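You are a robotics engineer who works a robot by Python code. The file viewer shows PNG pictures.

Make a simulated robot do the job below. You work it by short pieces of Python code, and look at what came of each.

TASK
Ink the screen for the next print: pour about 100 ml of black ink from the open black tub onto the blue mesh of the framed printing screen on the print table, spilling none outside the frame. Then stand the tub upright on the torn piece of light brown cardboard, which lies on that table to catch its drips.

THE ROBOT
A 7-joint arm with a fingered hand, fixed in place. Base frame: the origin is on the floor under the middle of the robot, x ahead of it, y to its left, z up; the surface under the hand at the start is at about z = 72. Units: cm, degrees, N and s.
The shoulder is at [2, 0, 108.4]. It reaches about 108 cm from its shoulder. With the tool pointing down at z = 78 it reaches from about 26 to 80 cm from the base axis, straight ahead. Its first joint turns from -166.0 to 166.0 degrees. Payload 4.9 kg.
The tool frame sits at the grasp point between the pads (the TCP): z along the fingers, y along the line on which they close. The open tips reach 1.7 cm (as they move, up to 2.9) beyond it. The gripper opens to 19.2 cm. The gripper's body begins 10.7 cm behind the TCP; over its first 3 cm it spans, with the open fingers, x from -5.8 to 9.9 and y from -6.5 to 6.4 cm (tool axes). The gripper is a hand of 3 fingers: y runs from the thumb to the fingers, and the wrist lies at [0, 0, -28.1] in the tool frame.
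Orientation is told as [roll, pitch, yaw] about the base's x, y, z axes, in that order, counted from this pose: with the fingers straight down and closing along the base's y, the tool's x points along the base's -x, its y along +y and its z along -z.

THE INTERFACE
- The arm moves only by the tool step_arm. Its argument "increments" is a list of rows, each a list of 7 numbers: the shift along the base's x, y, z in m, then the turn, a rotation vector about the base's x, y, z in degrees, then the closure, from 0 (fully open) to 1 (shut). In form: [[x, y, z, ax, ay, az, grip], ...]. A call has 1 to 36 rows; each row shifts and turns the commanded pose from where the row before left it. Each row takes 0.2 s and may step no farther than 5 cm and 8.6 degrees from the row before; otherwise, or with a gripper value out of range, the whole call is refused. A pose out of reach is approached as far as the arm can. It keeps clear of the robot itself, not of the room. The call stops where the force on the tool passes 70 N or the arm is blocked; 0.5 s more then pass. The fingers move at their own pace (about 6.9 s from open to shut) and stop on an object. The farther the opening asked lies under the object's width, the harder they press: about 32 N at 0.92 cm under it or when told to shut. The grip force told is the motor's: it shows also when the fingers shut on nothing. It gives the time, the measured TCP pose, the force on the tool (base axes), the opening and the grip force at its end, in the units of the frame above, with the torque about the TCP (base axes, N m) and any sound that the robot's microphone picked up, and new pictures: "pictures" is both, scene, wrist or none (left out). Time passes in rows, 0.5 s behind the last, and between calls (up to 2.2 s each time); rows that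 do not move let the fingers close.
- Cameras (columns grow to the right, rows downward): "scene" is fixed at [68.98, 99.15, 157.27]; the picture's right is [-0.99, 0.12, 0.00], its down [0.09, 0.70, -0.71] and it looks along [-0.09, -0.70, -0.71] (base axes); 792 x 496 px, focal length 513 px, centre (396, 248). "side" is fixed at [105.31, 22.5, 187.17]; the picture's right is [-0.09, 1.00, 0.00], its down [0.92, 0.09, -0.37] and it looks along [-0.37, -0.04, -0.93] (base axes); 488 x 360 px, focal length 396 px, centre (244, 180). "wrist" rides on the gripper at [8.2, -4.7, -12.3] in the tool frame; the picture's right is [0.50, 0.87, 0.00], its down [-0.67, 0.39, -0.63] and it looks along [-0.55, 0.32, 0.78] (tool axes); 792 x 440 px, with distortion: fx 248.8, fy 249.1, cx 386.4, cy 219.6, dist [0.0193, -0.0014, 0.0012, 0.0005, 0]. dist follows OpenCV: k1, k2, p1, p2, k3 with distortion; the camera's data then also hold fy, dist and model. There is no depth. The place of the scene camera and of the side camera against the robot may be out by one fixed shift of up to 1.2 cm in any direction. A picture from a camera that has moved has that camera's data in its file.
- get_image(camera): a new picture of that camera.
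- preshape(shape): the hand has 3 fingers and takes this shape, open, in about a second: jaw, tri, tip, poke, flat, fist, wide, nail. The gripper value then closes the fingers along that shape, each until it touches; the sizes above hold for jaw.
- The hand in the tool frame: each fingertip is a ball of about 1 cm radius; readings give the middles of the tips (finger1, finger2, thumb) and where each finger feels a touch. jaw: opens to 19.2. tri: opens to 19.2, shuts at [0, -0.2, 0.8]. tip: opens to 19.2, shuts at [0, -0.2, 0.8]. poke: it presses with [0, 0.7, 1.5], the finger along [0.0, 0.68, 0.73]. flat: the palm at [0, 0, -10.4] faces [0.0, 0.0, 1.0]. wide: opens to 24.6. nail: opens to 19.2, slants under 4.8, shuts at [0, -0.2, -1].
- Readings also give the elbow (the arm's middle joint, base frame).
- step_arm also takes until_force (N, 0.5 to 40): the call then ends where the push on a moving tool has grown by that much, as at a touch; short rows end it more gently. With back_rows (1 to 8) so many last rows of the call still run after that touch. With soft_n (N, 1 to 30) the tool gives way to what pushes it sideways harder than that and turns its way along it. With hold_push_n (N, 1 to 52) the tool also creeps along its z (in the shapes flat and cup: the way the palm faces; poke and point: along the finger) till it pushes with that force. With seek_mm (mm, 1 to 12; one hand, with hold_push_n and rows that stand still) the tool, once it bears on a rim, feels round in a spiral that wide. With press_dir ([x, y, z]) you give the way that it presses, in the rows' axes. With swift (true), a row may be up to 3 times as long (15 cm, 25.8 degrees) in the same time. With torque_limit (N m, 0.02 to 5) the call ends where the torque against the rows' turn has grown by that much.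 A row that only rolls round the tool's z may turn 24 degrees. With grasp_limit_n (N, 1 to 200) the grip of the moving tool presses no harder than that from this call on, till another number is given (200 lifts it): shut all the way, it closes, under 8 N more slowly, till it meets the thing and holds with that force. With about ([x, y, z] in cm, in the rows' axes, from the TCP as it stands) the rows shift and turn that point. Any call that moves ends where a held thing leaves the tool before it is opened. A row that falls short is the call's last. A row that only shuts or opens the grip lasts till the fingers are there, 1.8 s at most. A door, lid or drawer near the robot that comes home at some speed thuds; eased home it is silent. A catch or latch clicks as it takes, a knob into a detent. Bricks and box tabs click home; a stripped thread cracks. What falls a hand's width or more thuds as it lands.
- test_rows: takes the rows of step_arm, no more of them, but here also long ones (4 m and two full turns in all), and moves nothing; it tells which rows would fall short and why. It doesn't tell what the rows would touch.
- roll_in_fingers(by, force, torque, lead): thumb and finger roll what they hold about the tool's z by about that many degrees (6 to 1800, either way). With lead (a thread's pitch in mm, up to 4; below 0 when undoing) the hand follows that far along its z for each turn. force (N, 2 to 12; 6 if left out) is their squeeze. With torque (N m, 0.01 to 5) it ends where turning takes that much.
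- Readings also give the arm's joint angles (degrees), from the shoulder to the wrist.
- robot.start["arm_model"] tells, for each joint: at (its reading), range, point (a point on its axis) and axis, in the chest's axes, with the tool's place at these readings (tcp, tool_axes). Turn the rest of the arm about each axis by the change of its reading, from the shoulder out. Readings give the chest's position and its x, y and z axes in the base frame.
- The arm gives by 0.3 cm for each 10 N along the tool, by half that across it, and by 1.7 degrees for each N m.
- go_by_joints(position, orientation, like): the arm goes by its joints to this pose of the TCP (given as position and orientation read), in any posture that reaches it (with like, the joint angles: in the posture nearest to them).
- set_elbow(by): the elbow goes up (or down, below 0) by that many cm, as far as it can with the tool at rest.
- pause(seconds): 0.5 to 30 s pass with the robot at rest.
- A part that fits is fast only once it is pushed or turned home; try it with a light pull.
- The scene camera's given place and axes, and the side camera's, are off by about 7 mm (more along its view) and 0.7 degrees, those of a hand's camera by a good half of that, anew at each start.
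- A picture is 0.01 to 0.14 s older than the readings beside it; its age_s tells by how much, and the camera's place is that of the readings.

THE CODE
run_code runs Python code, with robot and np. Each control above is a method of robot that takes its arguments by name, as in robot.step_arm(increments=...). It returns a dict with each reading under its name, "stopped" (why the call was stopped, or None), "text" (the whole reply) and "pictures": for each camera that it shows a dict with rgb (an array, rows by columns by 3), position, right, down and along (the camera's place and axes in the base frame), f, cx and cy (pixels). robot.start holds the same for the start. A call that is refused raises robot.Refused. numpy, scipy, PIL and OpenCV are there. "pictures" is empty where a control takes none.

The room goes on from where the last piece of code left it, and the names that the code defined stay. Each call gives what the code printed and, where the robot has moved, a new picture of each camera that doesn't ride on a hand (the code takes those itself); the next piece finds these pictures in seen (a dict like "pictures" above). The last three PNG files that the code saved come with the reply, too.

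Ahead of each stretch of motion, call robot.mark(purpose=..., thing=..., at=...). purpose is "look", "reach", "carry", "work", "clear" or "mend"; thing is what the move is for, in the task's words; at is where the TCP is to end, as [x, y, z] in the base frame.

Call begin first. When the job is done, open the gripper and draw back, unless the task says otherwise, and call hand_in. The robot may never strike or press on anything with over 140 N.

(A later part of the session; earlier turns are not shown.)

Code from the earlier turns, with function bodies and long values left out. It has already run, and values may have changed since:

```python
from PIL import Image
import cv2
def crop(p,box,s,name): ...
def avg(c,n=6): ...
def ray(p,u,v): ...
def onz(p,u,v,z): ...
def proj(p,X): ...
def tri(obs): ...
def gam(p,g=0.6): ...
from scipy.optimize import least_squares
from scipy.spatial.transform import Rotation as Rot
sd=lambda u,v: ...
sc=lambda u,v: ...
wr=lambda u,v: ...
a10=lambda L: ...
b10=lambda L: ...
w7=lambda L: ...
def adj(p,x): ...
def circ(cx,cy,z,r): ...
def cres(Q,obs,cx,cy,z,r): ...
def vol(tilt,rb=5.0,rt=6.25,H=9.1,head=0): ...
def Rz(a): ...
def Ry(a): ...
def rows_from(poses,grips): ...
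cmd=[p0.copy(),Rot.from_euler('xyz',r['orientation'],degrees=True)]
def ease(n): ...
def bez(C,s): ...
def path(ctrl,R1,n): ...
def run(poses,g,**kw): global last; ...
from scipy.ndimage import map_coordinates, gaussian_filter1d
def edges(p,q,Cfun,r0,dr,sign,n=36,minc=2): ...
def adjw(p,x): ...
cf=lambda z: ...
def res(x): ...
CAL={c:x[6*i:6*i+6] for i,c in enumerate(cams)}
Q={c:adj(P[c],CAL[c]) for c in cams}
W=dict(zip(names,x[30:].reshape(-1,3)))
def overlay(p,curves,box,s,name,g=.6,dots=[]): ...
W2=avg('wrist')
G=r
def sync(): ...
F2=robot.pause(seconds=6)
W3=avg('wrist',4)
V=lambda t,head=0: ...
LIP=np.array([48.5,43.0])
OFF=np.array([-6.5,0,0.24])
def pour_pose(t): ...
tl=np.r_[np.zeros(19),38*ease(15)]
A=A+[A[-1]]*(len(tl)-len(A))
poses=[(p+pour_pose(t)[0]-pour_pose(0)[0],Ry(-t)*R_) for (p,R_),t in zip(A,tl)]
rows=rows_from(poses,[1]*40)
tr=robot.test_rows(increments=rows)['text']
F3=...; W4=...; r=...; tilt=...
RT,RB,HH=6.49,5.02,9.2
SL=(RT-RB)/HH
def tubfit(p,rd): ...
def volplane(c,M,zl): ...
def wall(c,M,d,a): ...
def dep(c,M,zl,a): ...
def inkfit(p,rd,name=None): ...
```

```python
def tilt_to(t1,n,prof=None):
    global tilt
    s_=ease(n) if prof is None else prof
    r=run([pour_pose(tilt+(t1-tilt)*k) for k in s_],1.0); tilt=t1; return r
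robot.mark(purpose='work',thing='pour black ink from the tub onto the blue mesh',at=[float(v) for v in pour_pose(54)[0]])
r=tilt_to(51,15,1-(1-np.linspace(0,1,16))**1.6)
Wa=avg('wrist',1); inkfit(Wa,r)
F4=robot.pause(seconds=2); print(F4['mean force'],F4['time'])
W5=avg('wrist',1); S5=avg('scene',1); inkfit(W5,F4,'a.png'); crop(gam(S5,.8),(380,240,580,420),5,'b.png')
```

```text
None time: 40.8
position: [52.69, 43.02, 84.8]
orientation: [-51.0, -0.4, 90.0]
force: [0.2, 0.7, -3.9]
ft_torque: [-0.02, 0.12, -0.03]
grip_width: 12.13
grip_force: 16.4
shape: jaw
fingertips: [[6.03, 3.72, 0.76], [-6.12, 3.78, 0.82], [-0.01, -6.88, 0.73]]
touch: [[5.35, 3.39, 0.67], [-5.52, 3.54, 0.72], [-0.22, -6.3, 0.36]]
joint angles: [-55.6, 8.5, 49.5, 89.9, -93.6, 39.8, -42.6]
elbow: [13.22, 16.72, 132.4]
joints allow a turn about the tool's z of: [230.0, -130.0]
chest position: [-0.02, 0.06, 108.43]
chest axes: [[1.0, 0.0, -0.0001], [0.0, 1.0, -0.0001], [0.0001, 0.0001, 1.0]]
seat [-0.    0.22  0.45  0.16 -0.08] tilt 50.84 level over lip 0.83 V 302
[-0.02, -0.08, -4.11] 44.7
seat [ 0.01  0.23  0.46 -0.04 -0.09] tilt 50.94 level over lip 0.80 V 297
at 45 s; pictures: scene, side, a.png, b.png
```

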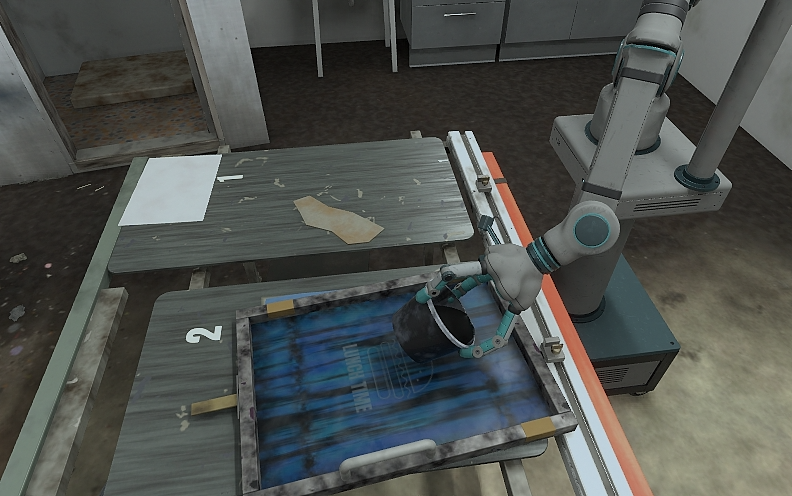

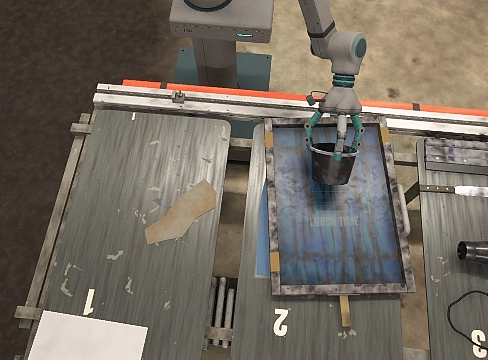

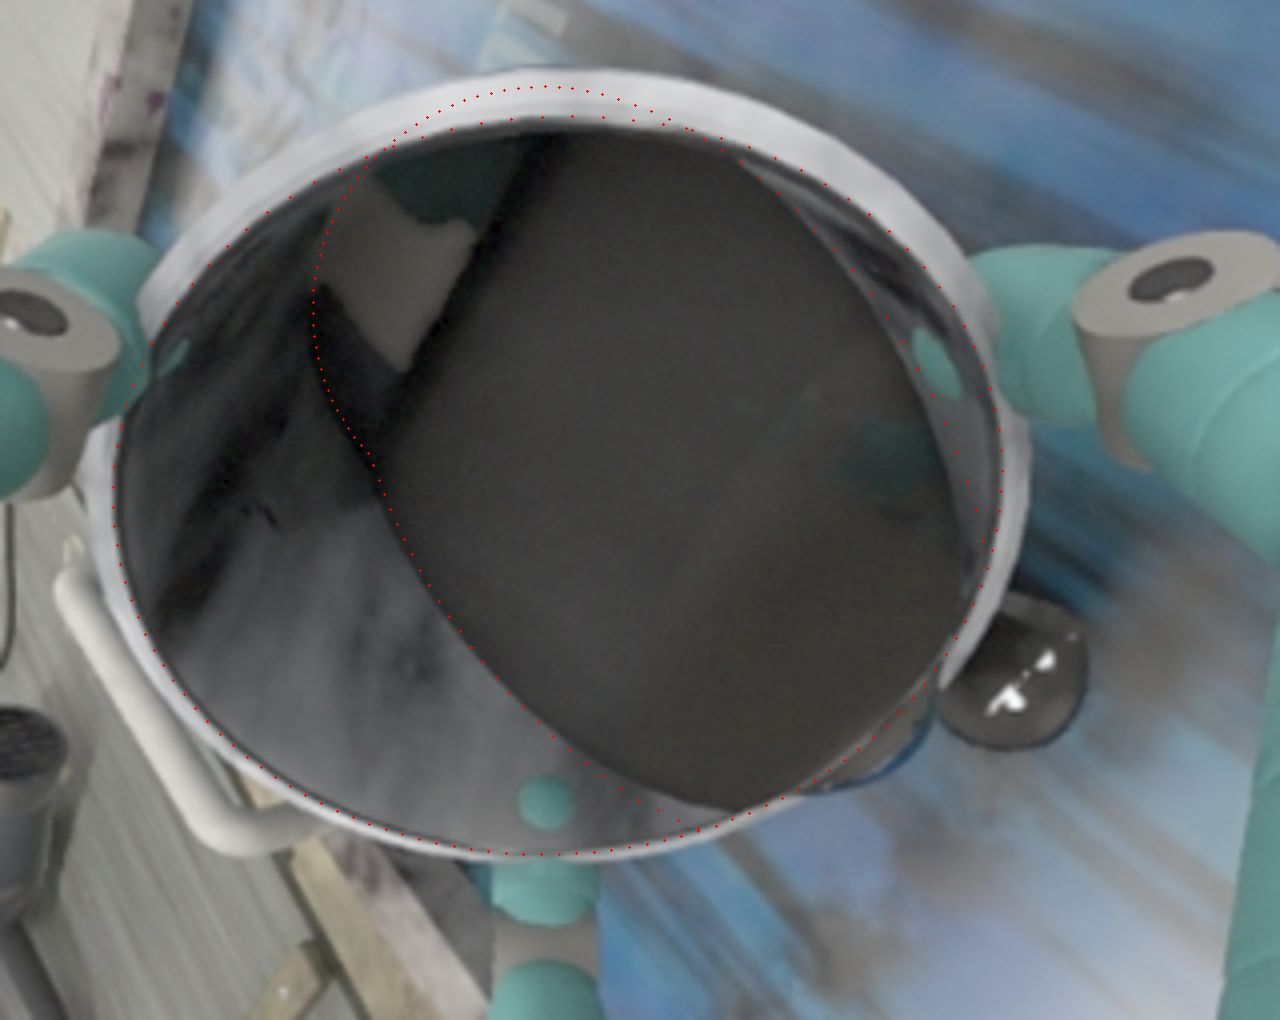

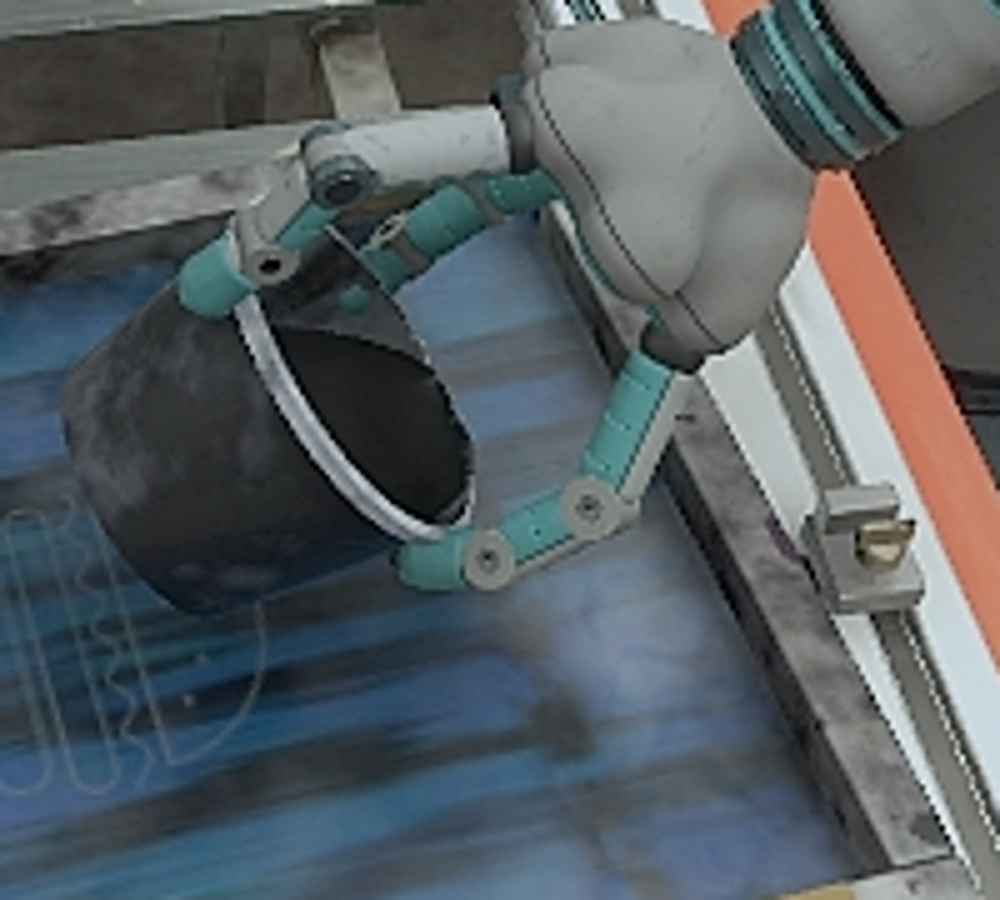

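```python
from scipy.optimize import minimize
an=np.linspace(0,2*np.pi,180,endpoint=False)
def walls(c,M,d,a):
    r_=RT-SL*d; return c+np.c_[r_*np.cos(a),r_*np.sin(a),-d]@M.T
def dep2(w,a):
    k=w[1]*np.cos(a)+w[2]*np.sin(a); return (w[0]+RT*k)/(1+SL*k)
def vol2(w):
    d=(np.arange(400)+.5)/400*HH; r_=RT-SL*d; a=np.clip((w[0]-d)/max(np.hypot(w[1],w[2]),1e-4)/r_,-1,1)
    return np.sum(r_*r_*(np.arccos(a)-a*np.sqrt(1-a*a)))*HH/400
def inkfit2(p,rd,name=None):
    q,y,c,M=tubfit(p,rd); g=(p['rgb'][...,2]/255.)**.5*255
    def score(w,e=.12):
        d=dep2(w,an); wt=np.clip((d-.3)/.3,0,1)*np.clip((HH-d)/.3,0,1)
        U=proj(q,walls(c,M,np.clip(d,0,HH),an)); wt=wt*(U[:,1]>112)
        u1=proj(q,walls(c,M,np.clip(d,0,HH)-e,an)); u2=proj(q,walls(c,M,np.clip(d,0,HH)+e,an))
        return -(wt*np.clip(map_coordinates(g,u1.T[::-1]-.5,order=1)-map_coordinates(g,u2.T[::-1]-.5,order=1),-60,60)).sum()
    w1,w2=M[2,0]/M[2,2],M[2,1]/M[2,2]
    w=min(([d0,w1*k,w2] for d0 in np.arange(4.5,12,.08) for k in (.88,.92,.96,1.)),key=lambda w:score(w,.25))
    w=minimize(score,w,method='Nelder-Mead',options=dict(initial_simplex=np.array(w)+np.r_[np.zeros((1,3)),np.diag([.1,.03,.03])])).x
    t=np.degrees(np.arctan(np.hypot(w[1],w[2])))
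    print('t %.1f'%rd['time'],'seat',y,'tub tilt %.1f surf %.1f'%(np.degrees(np.arccos(M[2,2])),t),w,'head %.2f'%((RT*np.hypot(w[1],w[2])-w[0])*np.cos(np.radians(t))),'V %.0f'%vol2(w))
    if name: overlay(p,[proj(q,walls(c,M,np.clip(dep2(w,an),0,HH),an)[::2])],(260,65,600,350),4,name)
    return vol2(w)
inkfit2(W3,F2);inkfit2(W4,F3,'a.png');inkfit2(Wa,r);inkfit2(W5,F4,'b.png');
```

```text
t 26.5 seat [-0.09  0.08  0.27 -0.11  0.07] tub tilt 0.2 surf 1.8 [ 5.84 -0.02 -0.02] head -5.64 V 295
t 37.6 seat [-0.12  0.08  0.29 -0.03 -0.12] tub tilt 38.1 surf 35.4 [ 6.02 -0.02 -0.71] head -1.14 V 300
t 40.8 seat [-0.    0.22  0.45  0.16 -0.08] tub tilt 50.8 surf 47.9 [ 6.56 -0.03 -1.1 ] head 0.41 V 295
t 44.7 seat [ 0.01  0.23  0.46 -0.04 -0.09] tub tilt 50.9 surf 47.9 [ 6.65 -0.03 -1.1 ] head 0.35 V 287
at 45 s; pictures: a.png, b.png
```

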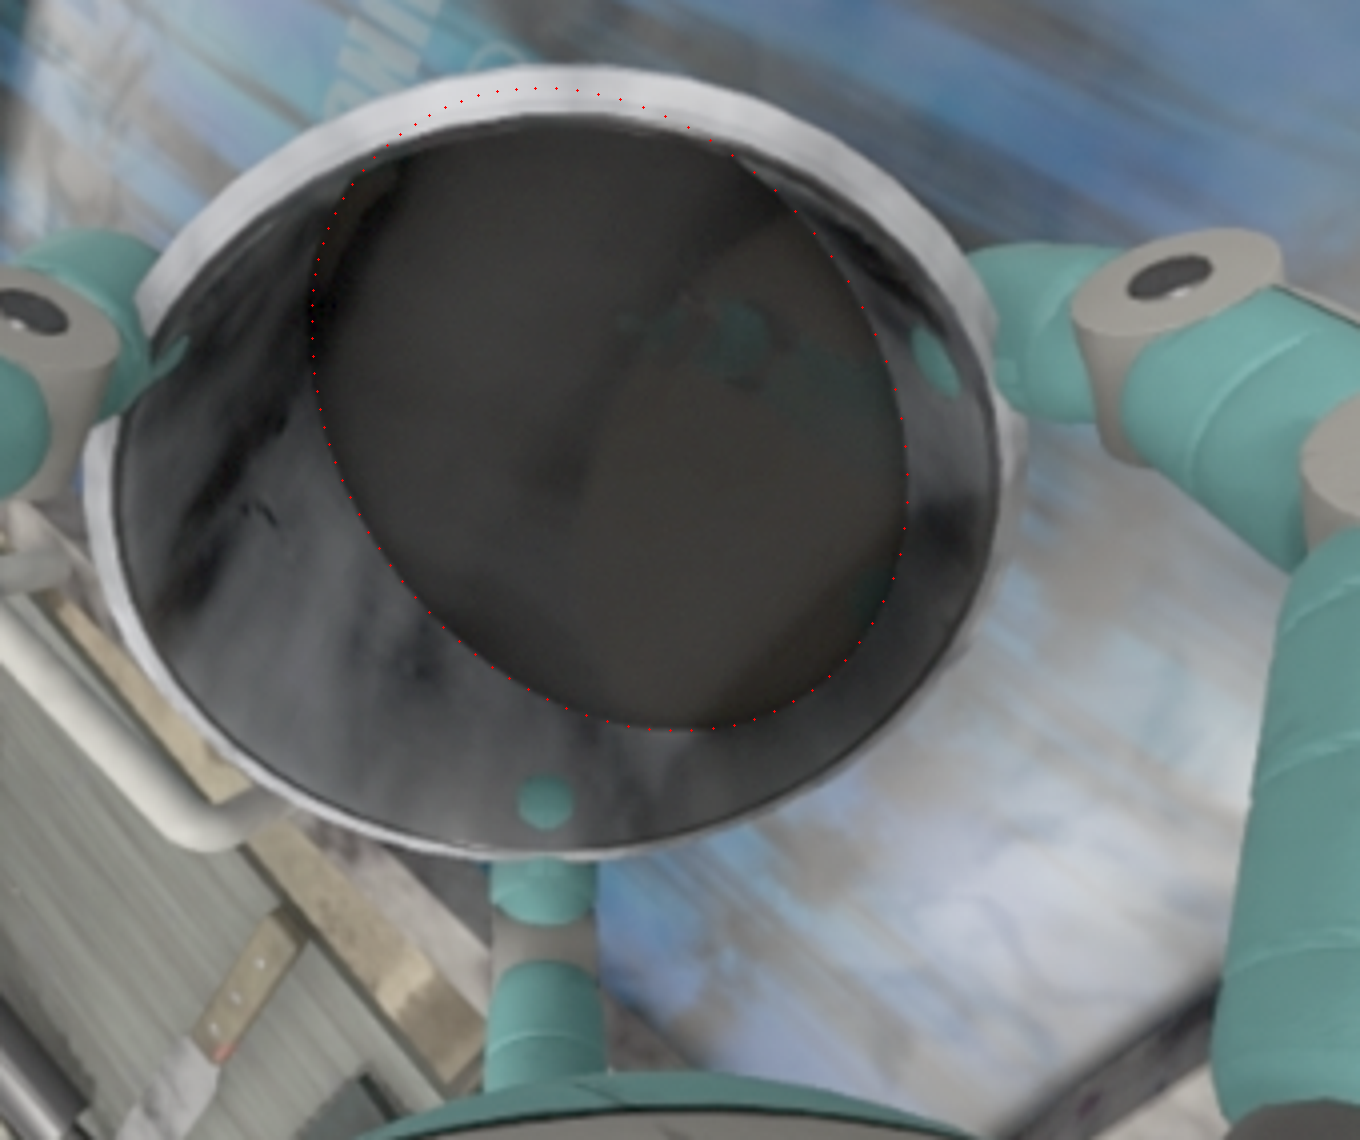

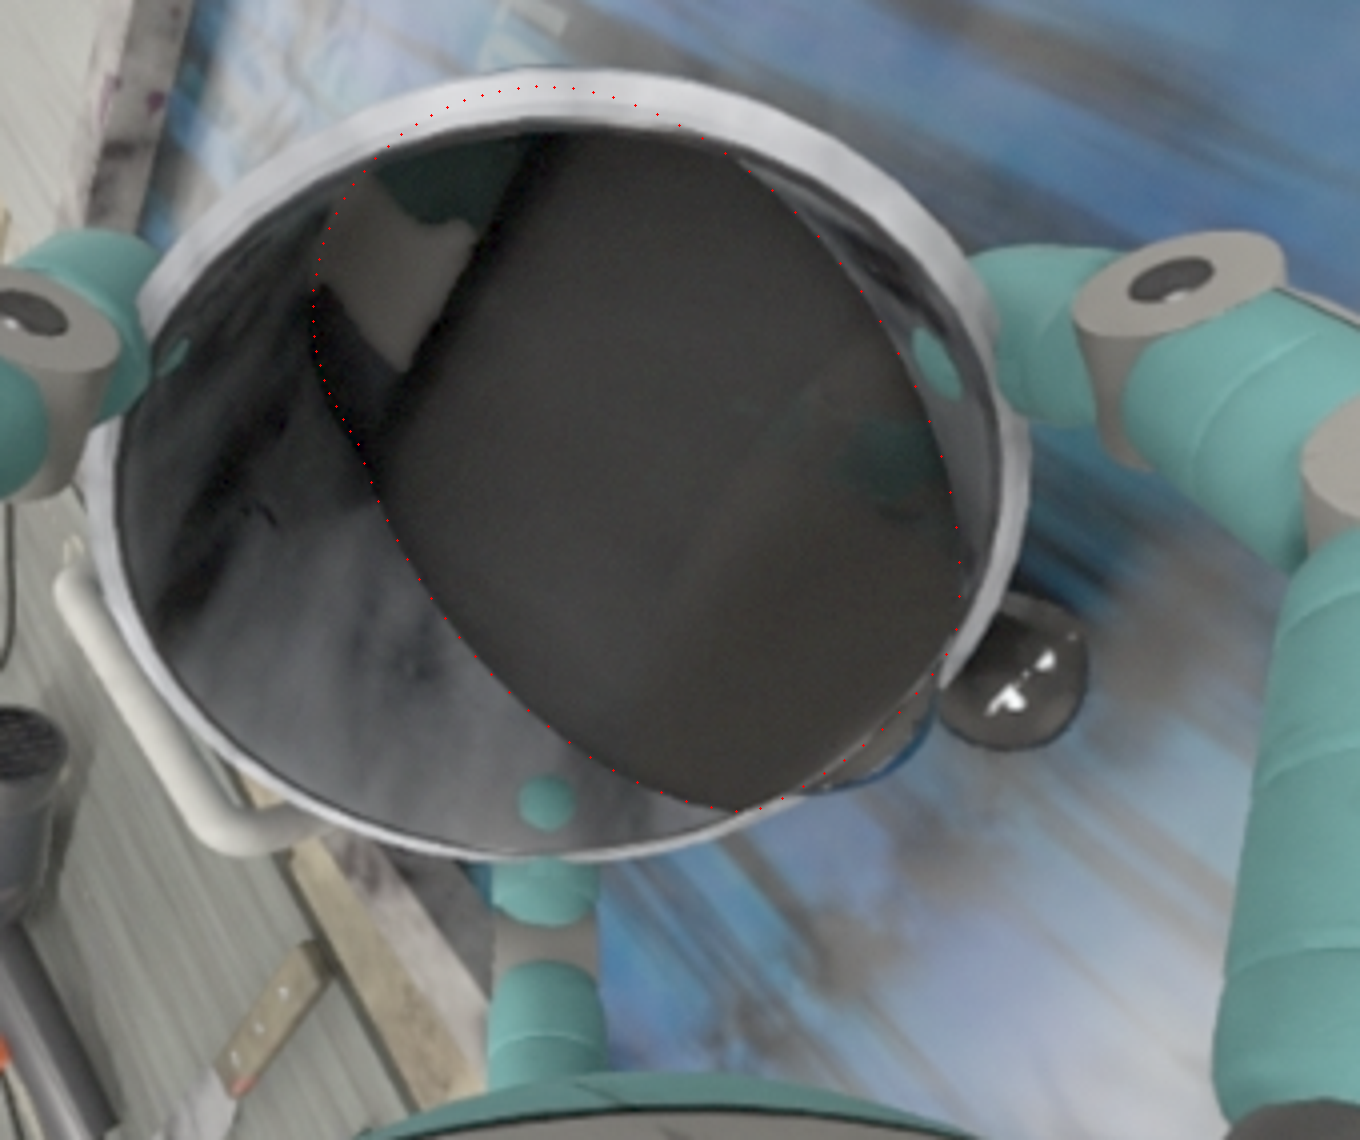

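```python
robot.mark(purpose='work',thing='pour black ink from the tub onto the blue mesh',at=[float(v) for v in pour_pose(58)[0]])
r=tilt_to(58,12)
log=[]; done=False
for i in range(5):
    f=robot.pause(seconds=1.5); w=avg('wrist',1); v=inkfit2(w,f); log.append((f,w,v)); print(f['mean force'])
    if v<=203 or f['mean force'][2]>-2.8:
        done=True; break
if done:
    robot.mark(purpose='work',thing='tip the tub back to end the pour',at=[float(v) for v in pour_pose(42)[0]])
    r=tilt_to(42,8)
inkfit2(w,f,'a.png')
```

```text
None time: 47.9
position: [52.13, 43.07, 84.19]
orientation: [-57.9, 0.1, 89.9]
force: [0.1, 0.2, -4.0]
ft_torque: [-0.01, 0.09, 0.0]
grip_width: 12.08
grip_force: 16.1
shape: jaw
fingertips: [[6.03, 3.72, 0.76], [-6.12, 3.78, 0.82], [-0.01, -6.88, 0.73]]
touch: [[5.34, 3.34, 0.72], [-5.48, 3.5, 0.7], [-0.15, -6.36, 0.52]]
joint angles: [-57.1, 9.2, 53.7, 88.3, -101.6, 46.6, -33.9]
elbow: [13.37, 17.38, 130.93]
joints allow a turn about the tool's z of: [220.0, -140.0]
chest position: [-0.02, 0.06, 108.43]
chest axes: [[1.0, 0.0, -0.0001], [0.0, 1.0, -0.0001], [0.0001, 0.0001, 1.0]]
t 49.5 seat [ 0.06  0.32  0.4   0.11 -0.17] tub tilt 57.8 surf 54.7 [ 8.37 -0.03 -1.41] head 0.46 V 210
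[0.08, -0.06, -3.1]
t 52.9 seat [ 0.06  0.31  0.4   0.18 -0.17] tub tilt 57.7 surf 54.5 [ 8.45 -0.03 -1.4 ] head 0.38 V 204
[-0.03, 0.07, -3.06]
t 56.3 seat [ 0.07  0.3   0.4   0.18 -0.16] tub tilt 57.7 surf 54.7 [ 8.51 -0.03 -1.41] head 0.37 V 201
[-0.06, 0.18, -2.93]
None time: 58.6
position: [53.33, 42.97, 85.29]
orientation: [-42.1, -0.1, 89.9]
force: [-0.5, 0.6, -2.5]
ft_torque: [0.0, 0.08, -0.02]
grip_width: 12.08
grip_force: 16.0
shape: jaw
fingertips: [[6.03, 3.72, 0.76], [-6.12, 3.78, 0.82], [0.05, -7.05, 0.83]]
touch: [[5.34, 3.33, 0.66], [-5.45, 3.45, 0.66], [-0.24, -6.31, 0.42]]
joint angles: [-54.4, 11.4, 41.4, 91.0, -77.5, 33.9, -58.9]
elbow: [13.79, 16.34, 133.79]
joints allow a turn about the tool's z of: [250.0, -120.0]
chest position: [-0.02, 0.06, 108.43]
chest axes: [[1.0, 0.0, -0.0001], [0.0, 1.0, -0.0001], [0.0001, 0.0001, 1.0]]
t 56.3 seat [ 0.07  0.3   0.4   0.18 -0.16] tub tilt 57.7 surf 54.7 [ 8.51 -0.03 -1.41] head 0.37 V 201
at 59 s; pictures: scene, side, a.png
```

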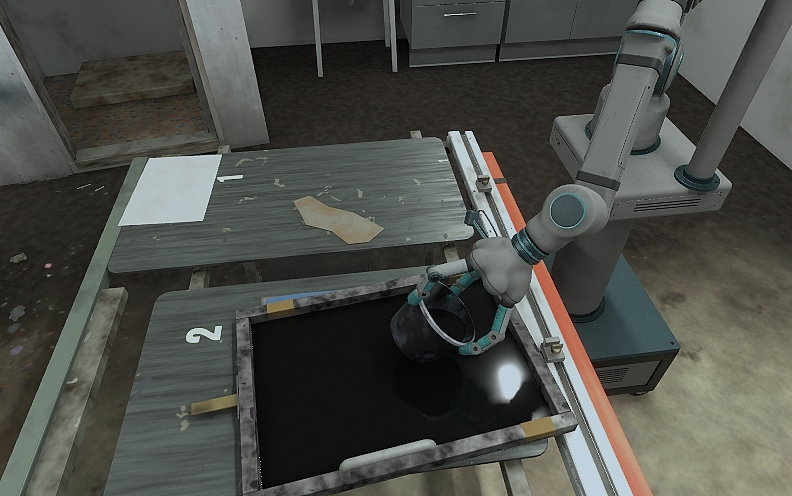

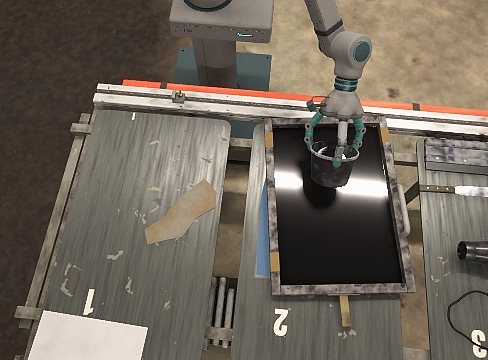

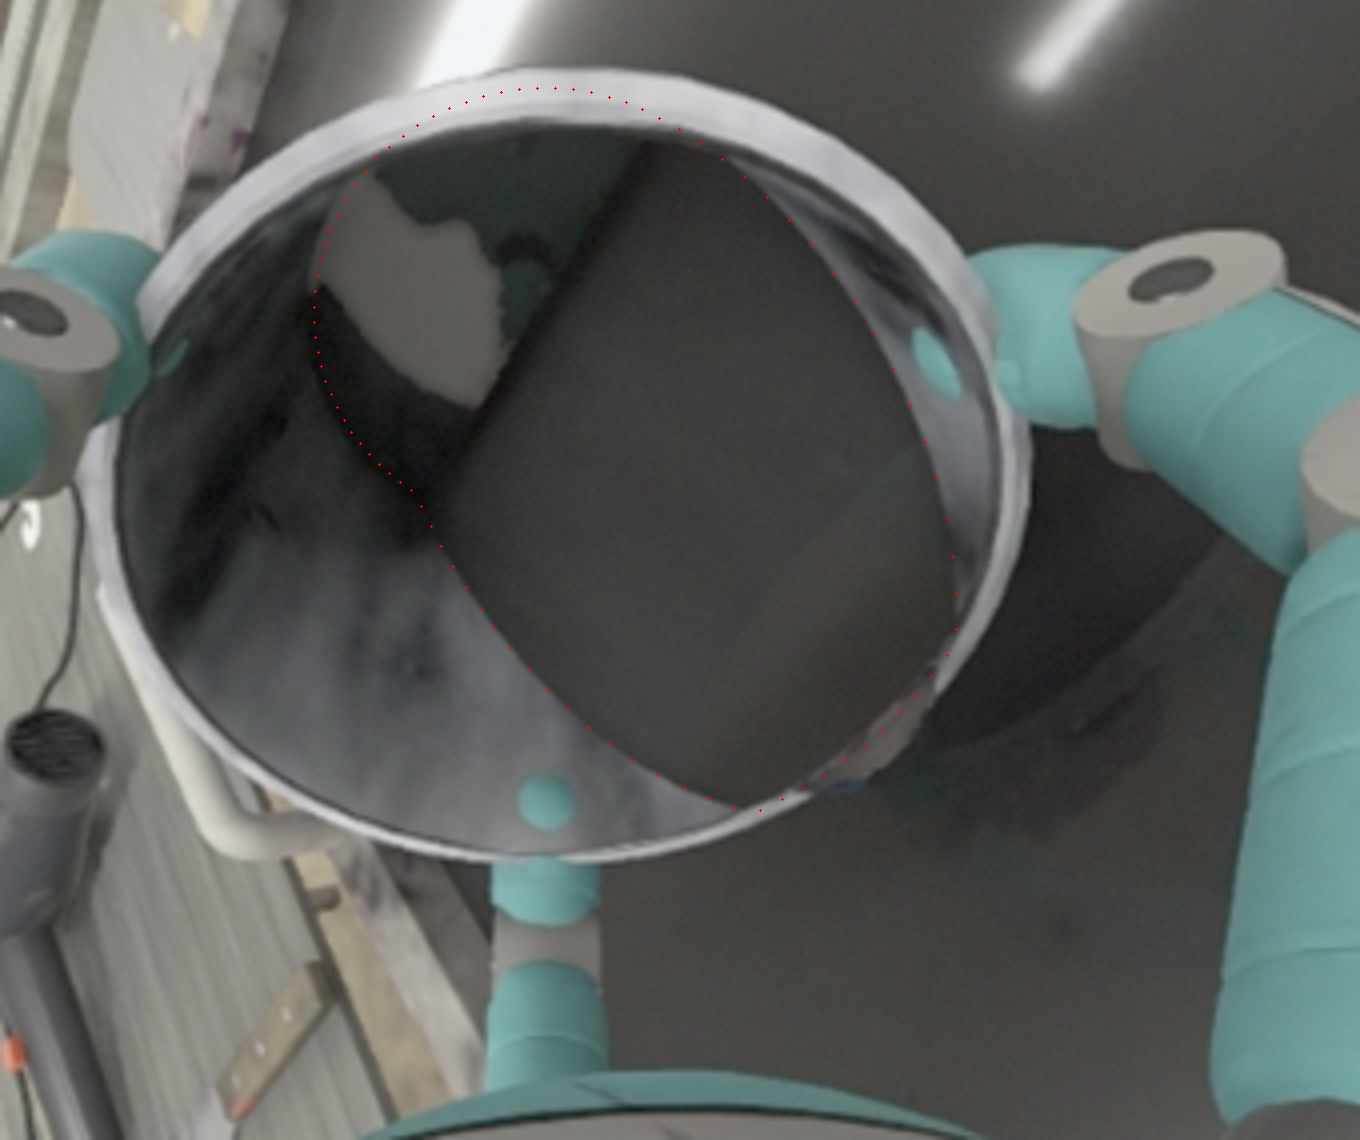

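```python
F5=robot.pause(seconds=5); print(F5['mean force'])
W6=avg('wrist',3); inkfit2(W6,F5,'a.png')
# best spot on the cardboard
poly=np.array([W[k][:2] for k in 'ABCDEFGHI'],np.float32); m=cv2.moments(poly); cen=np.array([m['m10'],m['m01']])/m['m00']; print('centroid',cen,m['m00'])
u=np.array([15.5,-16.5]);u/=np.linalg.norm(u); nn=np.array([-u[1],u[0]])
for a in range(-8,7,1):
    b=max(np.arange(-3,3,.05),key=lambda b:cv2.pointPolygonTest(poly,tuple(map(float,cen+a*u+b*nn)),True))
    c_=cen+a*u+b*nn; print(a,c_,round(cv2.pointPolygonTest(poly,tuple(map(float,c_)),True),2))
```

```text
[0.03, 0.0, -2.97]
t 64.2 seat [ 0.07  0.29  0.31 -0.04  0.05] tub tilt 42.2 surf 43.3 [ 7.42 -0.02 -0.94] head -0.95 V 205
centroid [72.01  0.62] 196.95043707123477
-8 [65.99  5.94] 3.62
-7 [66.67  5.21] 4.37
-6 [67.54  4.65] 4.57
-5 [68.19  3.89] 4.48
-4 [68.87  3.16] 4.42
-3 [69.52  2.4 ] 4.33
-2 [70.21  1.67] 4.29
-1 [71.07  1.11] 4.21
0 [71.98  0.59] 4.22
1 [72.88  0.06] 4.2
2 [73.82 -0.43] 4.2
3 [74.72 -0.95] 4.2
4 [75.66 -1.44] 4.18
5 [76.35 -2.17] 3.98
6 [76.89 -3.03] 3.74
at 64 s; pictures: scene, side, a.png
```

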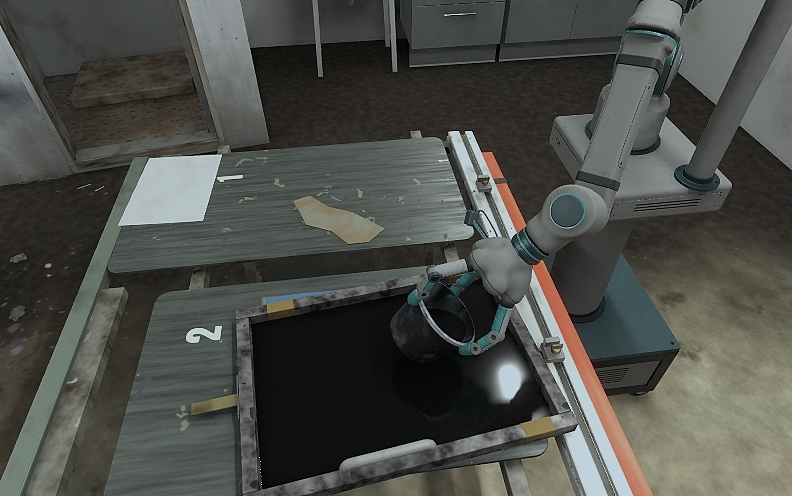

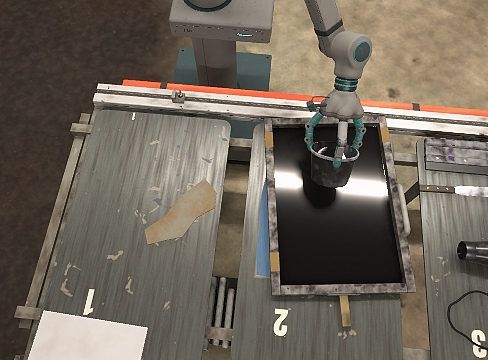

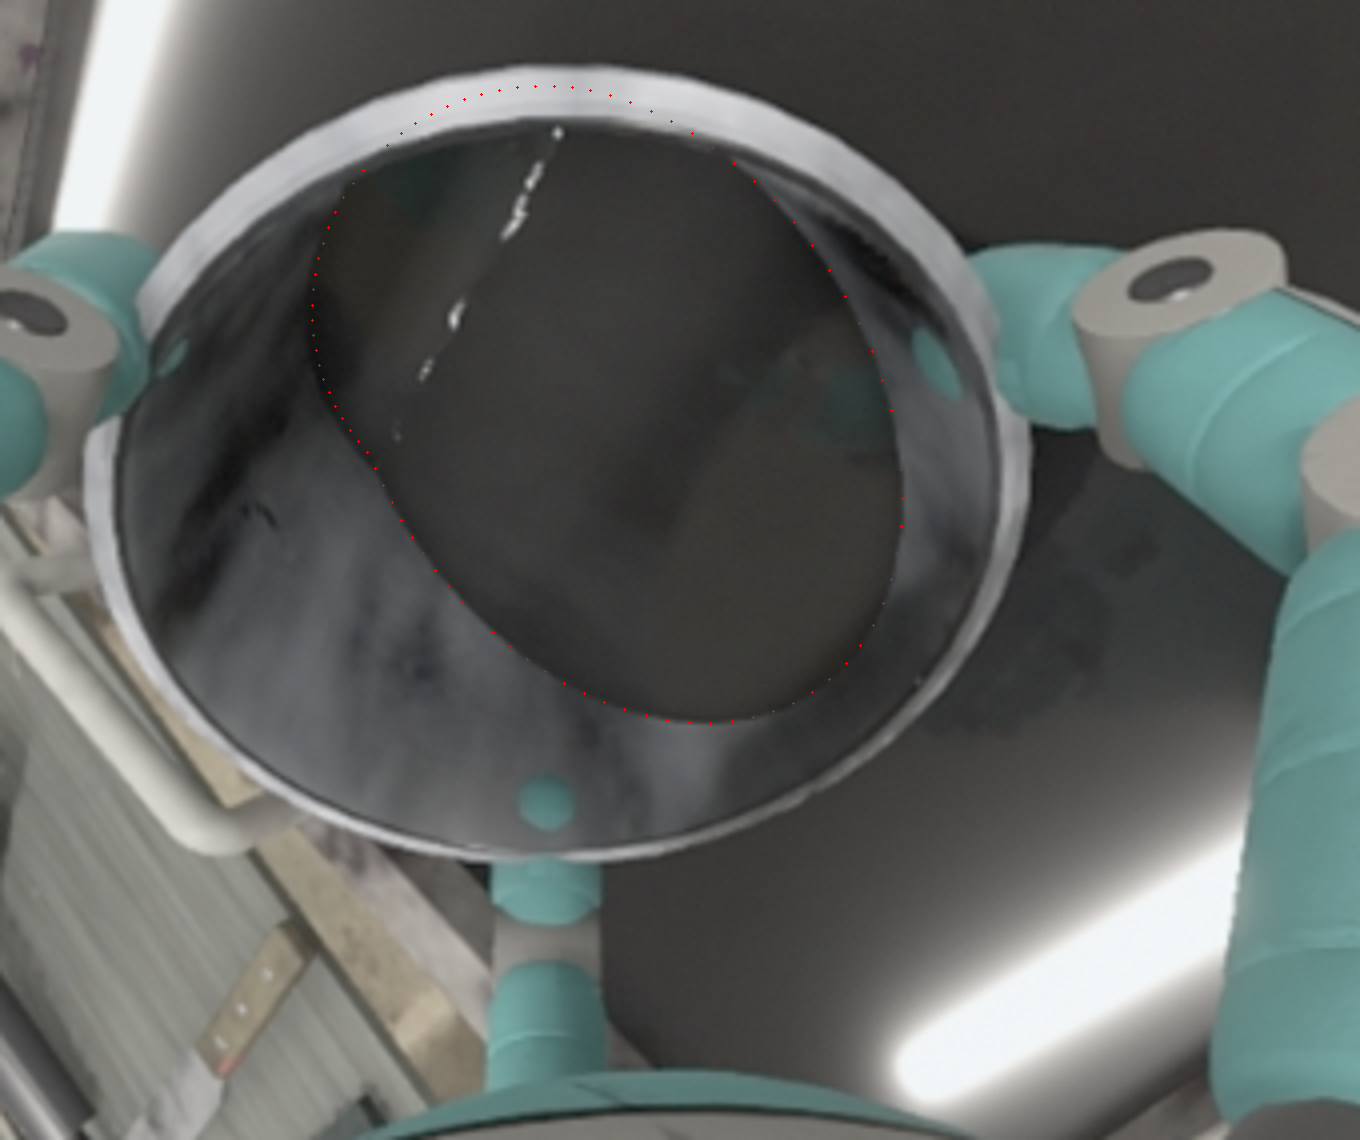

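```python
TG=np.array([71.4,0.85])
pu=pour_pose(0)[0]
n0,n1=8,24
B=[(pu,Rz(90))]*n0+[(bez([pu,[60,28,89.5],[*TG,91],[*TG,83.0]],s_),Rz(90-45*s_)) for s_ in ease(n1)]
tl=np.r_[42*(1-ease(13)),np.zeros(40)]
poses=[(p+pour_pose(t)[0]-pu,Ry(-t)*R_) for (p,R_),t in zip(B,tl)]
poses[0]=(np.array(F5['position']),Rot.from_euler('xyz',F5['orientation'],degrees=True))
rows=rows_from(poses,[1]*40); print(len(rows),np.abs(np.array(rows)).max(0)); print([tuple(p.round(1)) for p,_ in poses[::4]])
tr=robot.test_rows(increments=rows)['text']; print(tr)
if tr.startswith('every row'):
    robot.mark(purpose='carry',thing='tub, onto the torn piece of cardboard',at=[71.4,0.85,81.3])
    r=run(poses,1.0)
    W7=avg('wrist',3); S7=avg('scene',3); D7=avg('side',3)
    c,M,zl=inkfit(W7,r); inkfit2(W7,r); print('base centre',c-M[:,2]*9.45)
    card=np.array([W[k] for k in 'ABCDEFGHI'])
    overlay(W7,[],(150,0,650,350),3,'a.png',dots=proj(adjw(W7,CAL['wrist']),card))
    overlay(S7,[],(280,140,400,260),8,'b.png',dots=proj(Q['scene'],card))
    overlay(D7,[],(125,160,235,260),8,'c.png',dots=proj(Q['side'],card))
```

```text
32 [0.01 0.03 0.01 0.1  4.84 2.81 1.  ]
[(np.float64(53.4), np.float64(43.0), np.float64(85.3)), (np.float64(54.1), np.float64(43.0), np.float64(85.5)), (np.float64(54.9), np.float64(43.0), np.float64(86.0)), (np.float64(56.2), np.float64(39.5), np.float64(87.2)), (np.float64(59.9), np.float64(29.6), np.float64(88.4)), (np.float64(65.1), np.float64(16.3), np.float64(88.9)), (np.float64(69.4), np.float64(5.6), np.float64(87.4)), (np.float64(71.2), np.float64(1.3), np.float64(84.6)), (np.float64(71.4), np.float64(0.9), np.float64(83.0))]
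every row is in reach
fingertips at the last pose, as now bent (base frame): [[64.7, -0.7, 82.2], [73.1, 7.9, 82.2], [76.4, -4.1, 82.2]]
None time: 70.8
position: [71.45, 0.85, 82.9]
orientation: [-0.1, 0.2, 44.9]
force: [0.2, 0.8, -3.2]
ft_torque: [0.0, -0.01, -0.01]
grip_width: 12.09
grip_force: 15.8
shape: jaw
fingertips: [[6.03, 3.72, 0.76], [-6.12, 3.78, 0.82], [0.05, -7.05, 0.83]]
touch: [[5.27, 3.36, 0.69], [-5.48, 3.5, 0.7], [-0.23, -6.34, 0.48]]
joint angles: [-6.4, 45.4, 11.6, 61.4, -0.1, 61.7, -128.5]
elbow: [32.0, 3.36, 127.52]
joints allow a turn about the tool's z of: [300.0, -40.0]
chest position: [-0.02, 0.05, 108.43]
chest axes: [[1.0, 0.0, -0.0001], [0.0, 1.0, 0.0], [0.0001, 0.0, 1.0]]
seat [0.15 0.1  0.37 0.06 0.11] tilt 0.31 level over lip -6.36 V 242
t 70.8 seat [0.15 0.1  0.37 0.06 0.11] tub tilt 0.3 surf 2.0 [ 6.45 -0.03 -0.02] head -6.22 V 238
base centre [71.45  0.99 73.81]
at 71 s; pictures: scene, side, a.png, b.png, c.png
```

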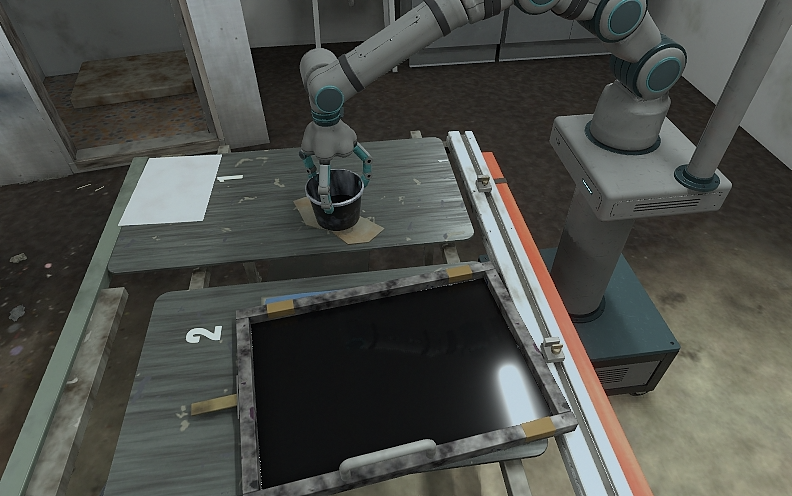

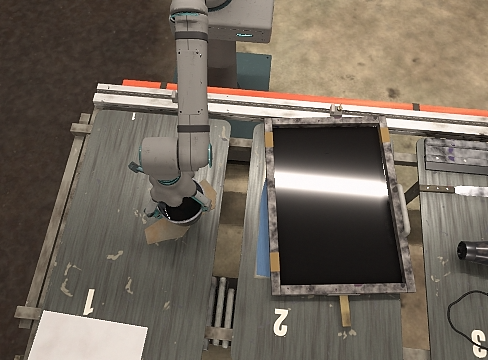

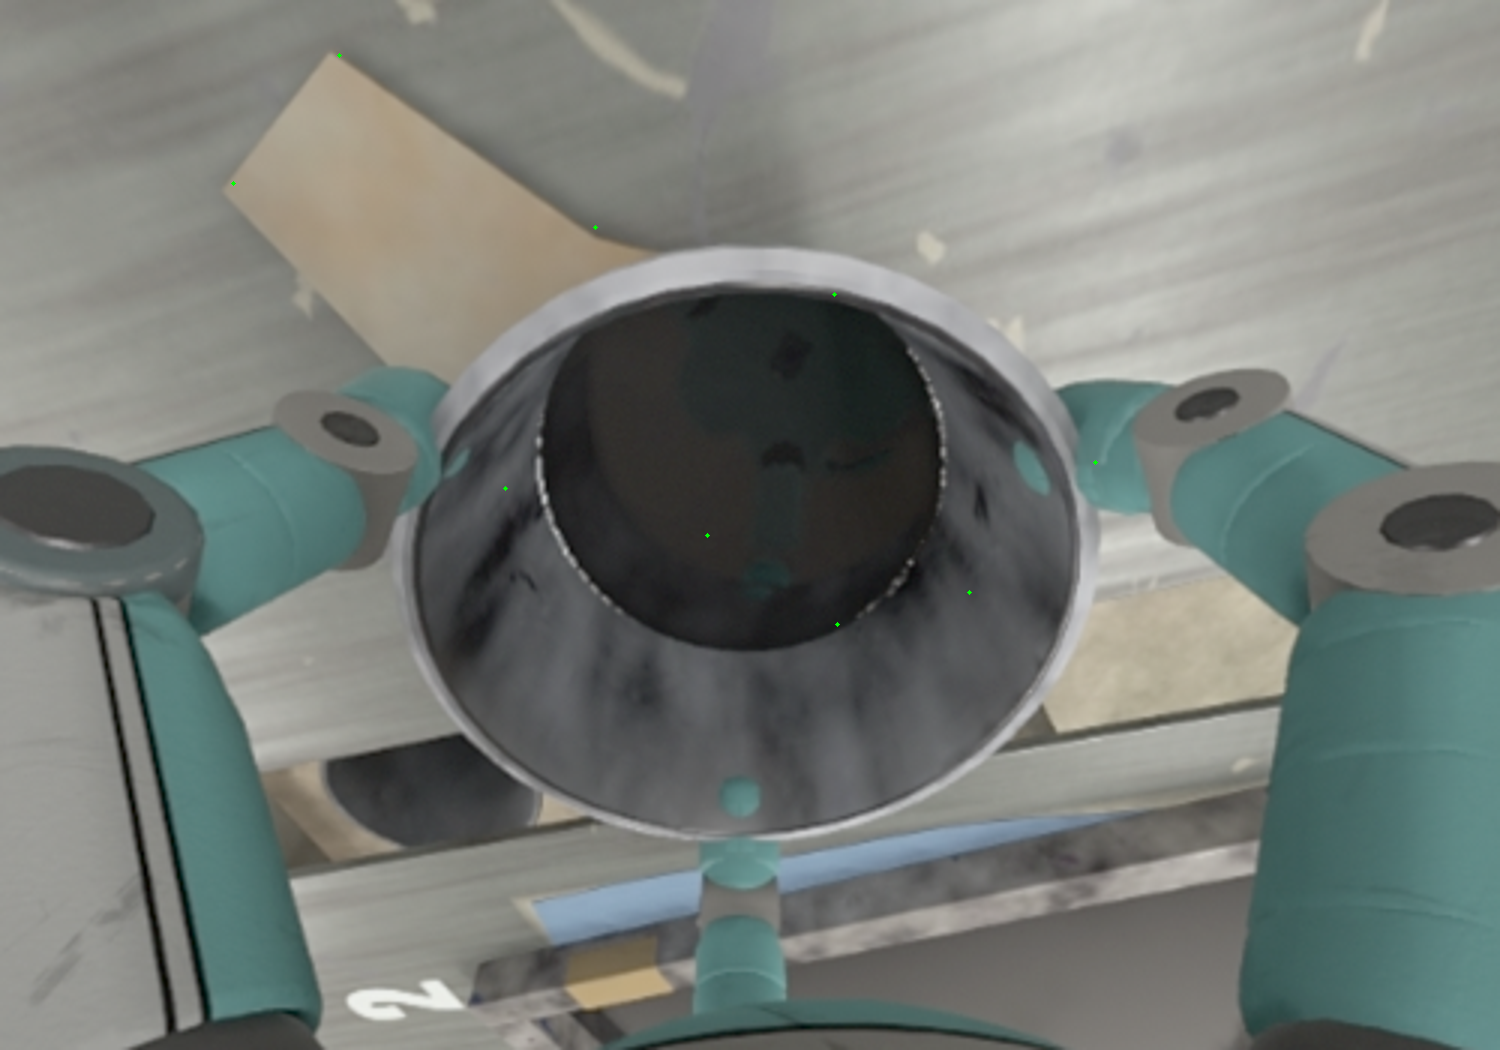

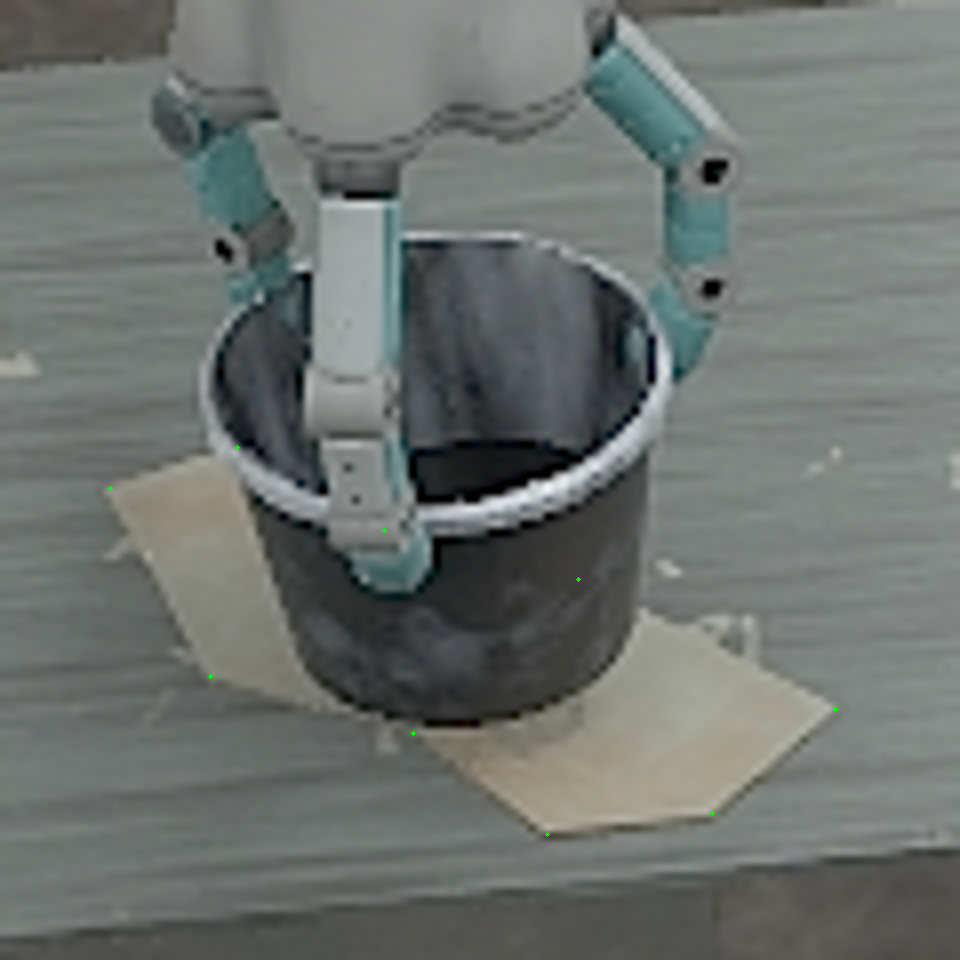

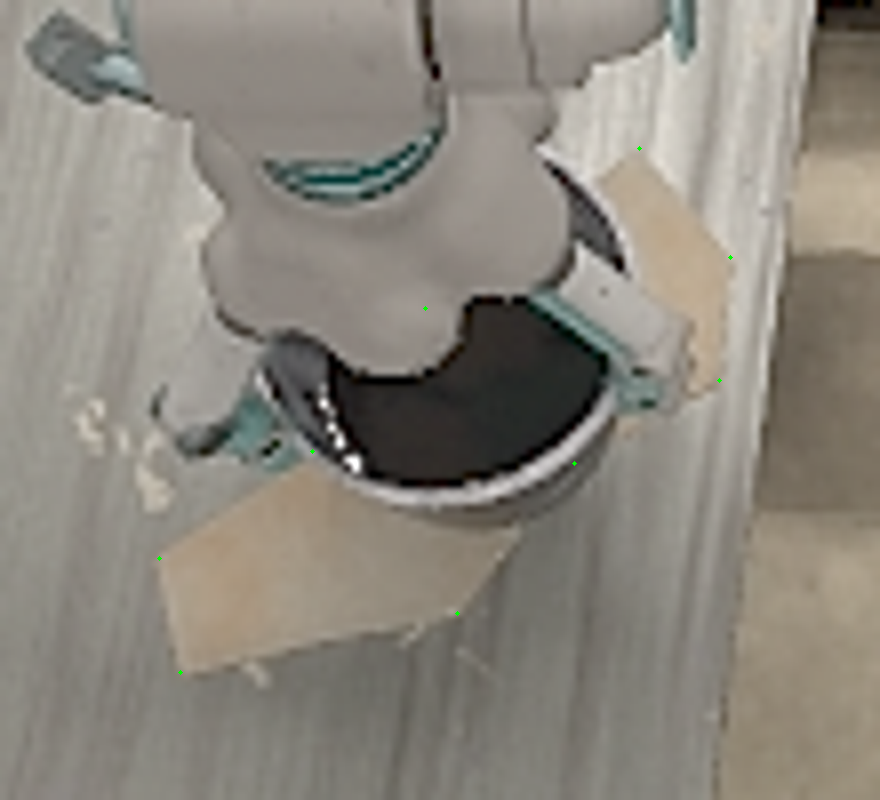

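```python
F6=robot.pause(seconds=4); print(F6['mean force'],F6['time'])
W8=avg('wrist',6); S8=avg('scene',4)
inkfit(W8,F6); inkfit2(W8,F6)
def unwrap(p,rd):
    q,y,c,M=tubfit(p,rd); A_,D_=np.meshgrid(np.radians(np.arange(-90,150,.2)),np.arange(0,9.2,.02))
    U=proj(q,walls(c,M,D_.ravel(),A_.ravel())); g=gam(p,.5)
    im=np.stack([map_coordinates(g[...,k].astype(float),U.T[::-1]-.5,order=3).reshape(A_.shape) for k in range(3)],-1).clip(0,170)*1.5
    im=im.astype(np.uint8); im[::50,::6]=[255,0,0]; return im
Image.fromarray(np.vstack([unwrap(W3,F2),unwrap(W7,r),unwrap(W8,F6)])).save('a.png')
Image.fromarray(np.vstack([unwrap(W4,F3),unwrap(W6,F5),unwrap(log[-1][1],log[-1][0])])).save('b.png')
```

```text
[0.14, -0.08, -2.92] 75.3
seat [0.15 0.09 0.38 0.06 0.13] tilt 0.33 level over lip -6.36 V 242
t 75.3 seat [0.15 0.09 0.38 0.06 0.13] tub tilt 0.3 surf 2.3 [ 6.46 -0.03 -0.02] head -6.20 V 236
at 75 s; pictures: scene, side, a.png, b.png
```

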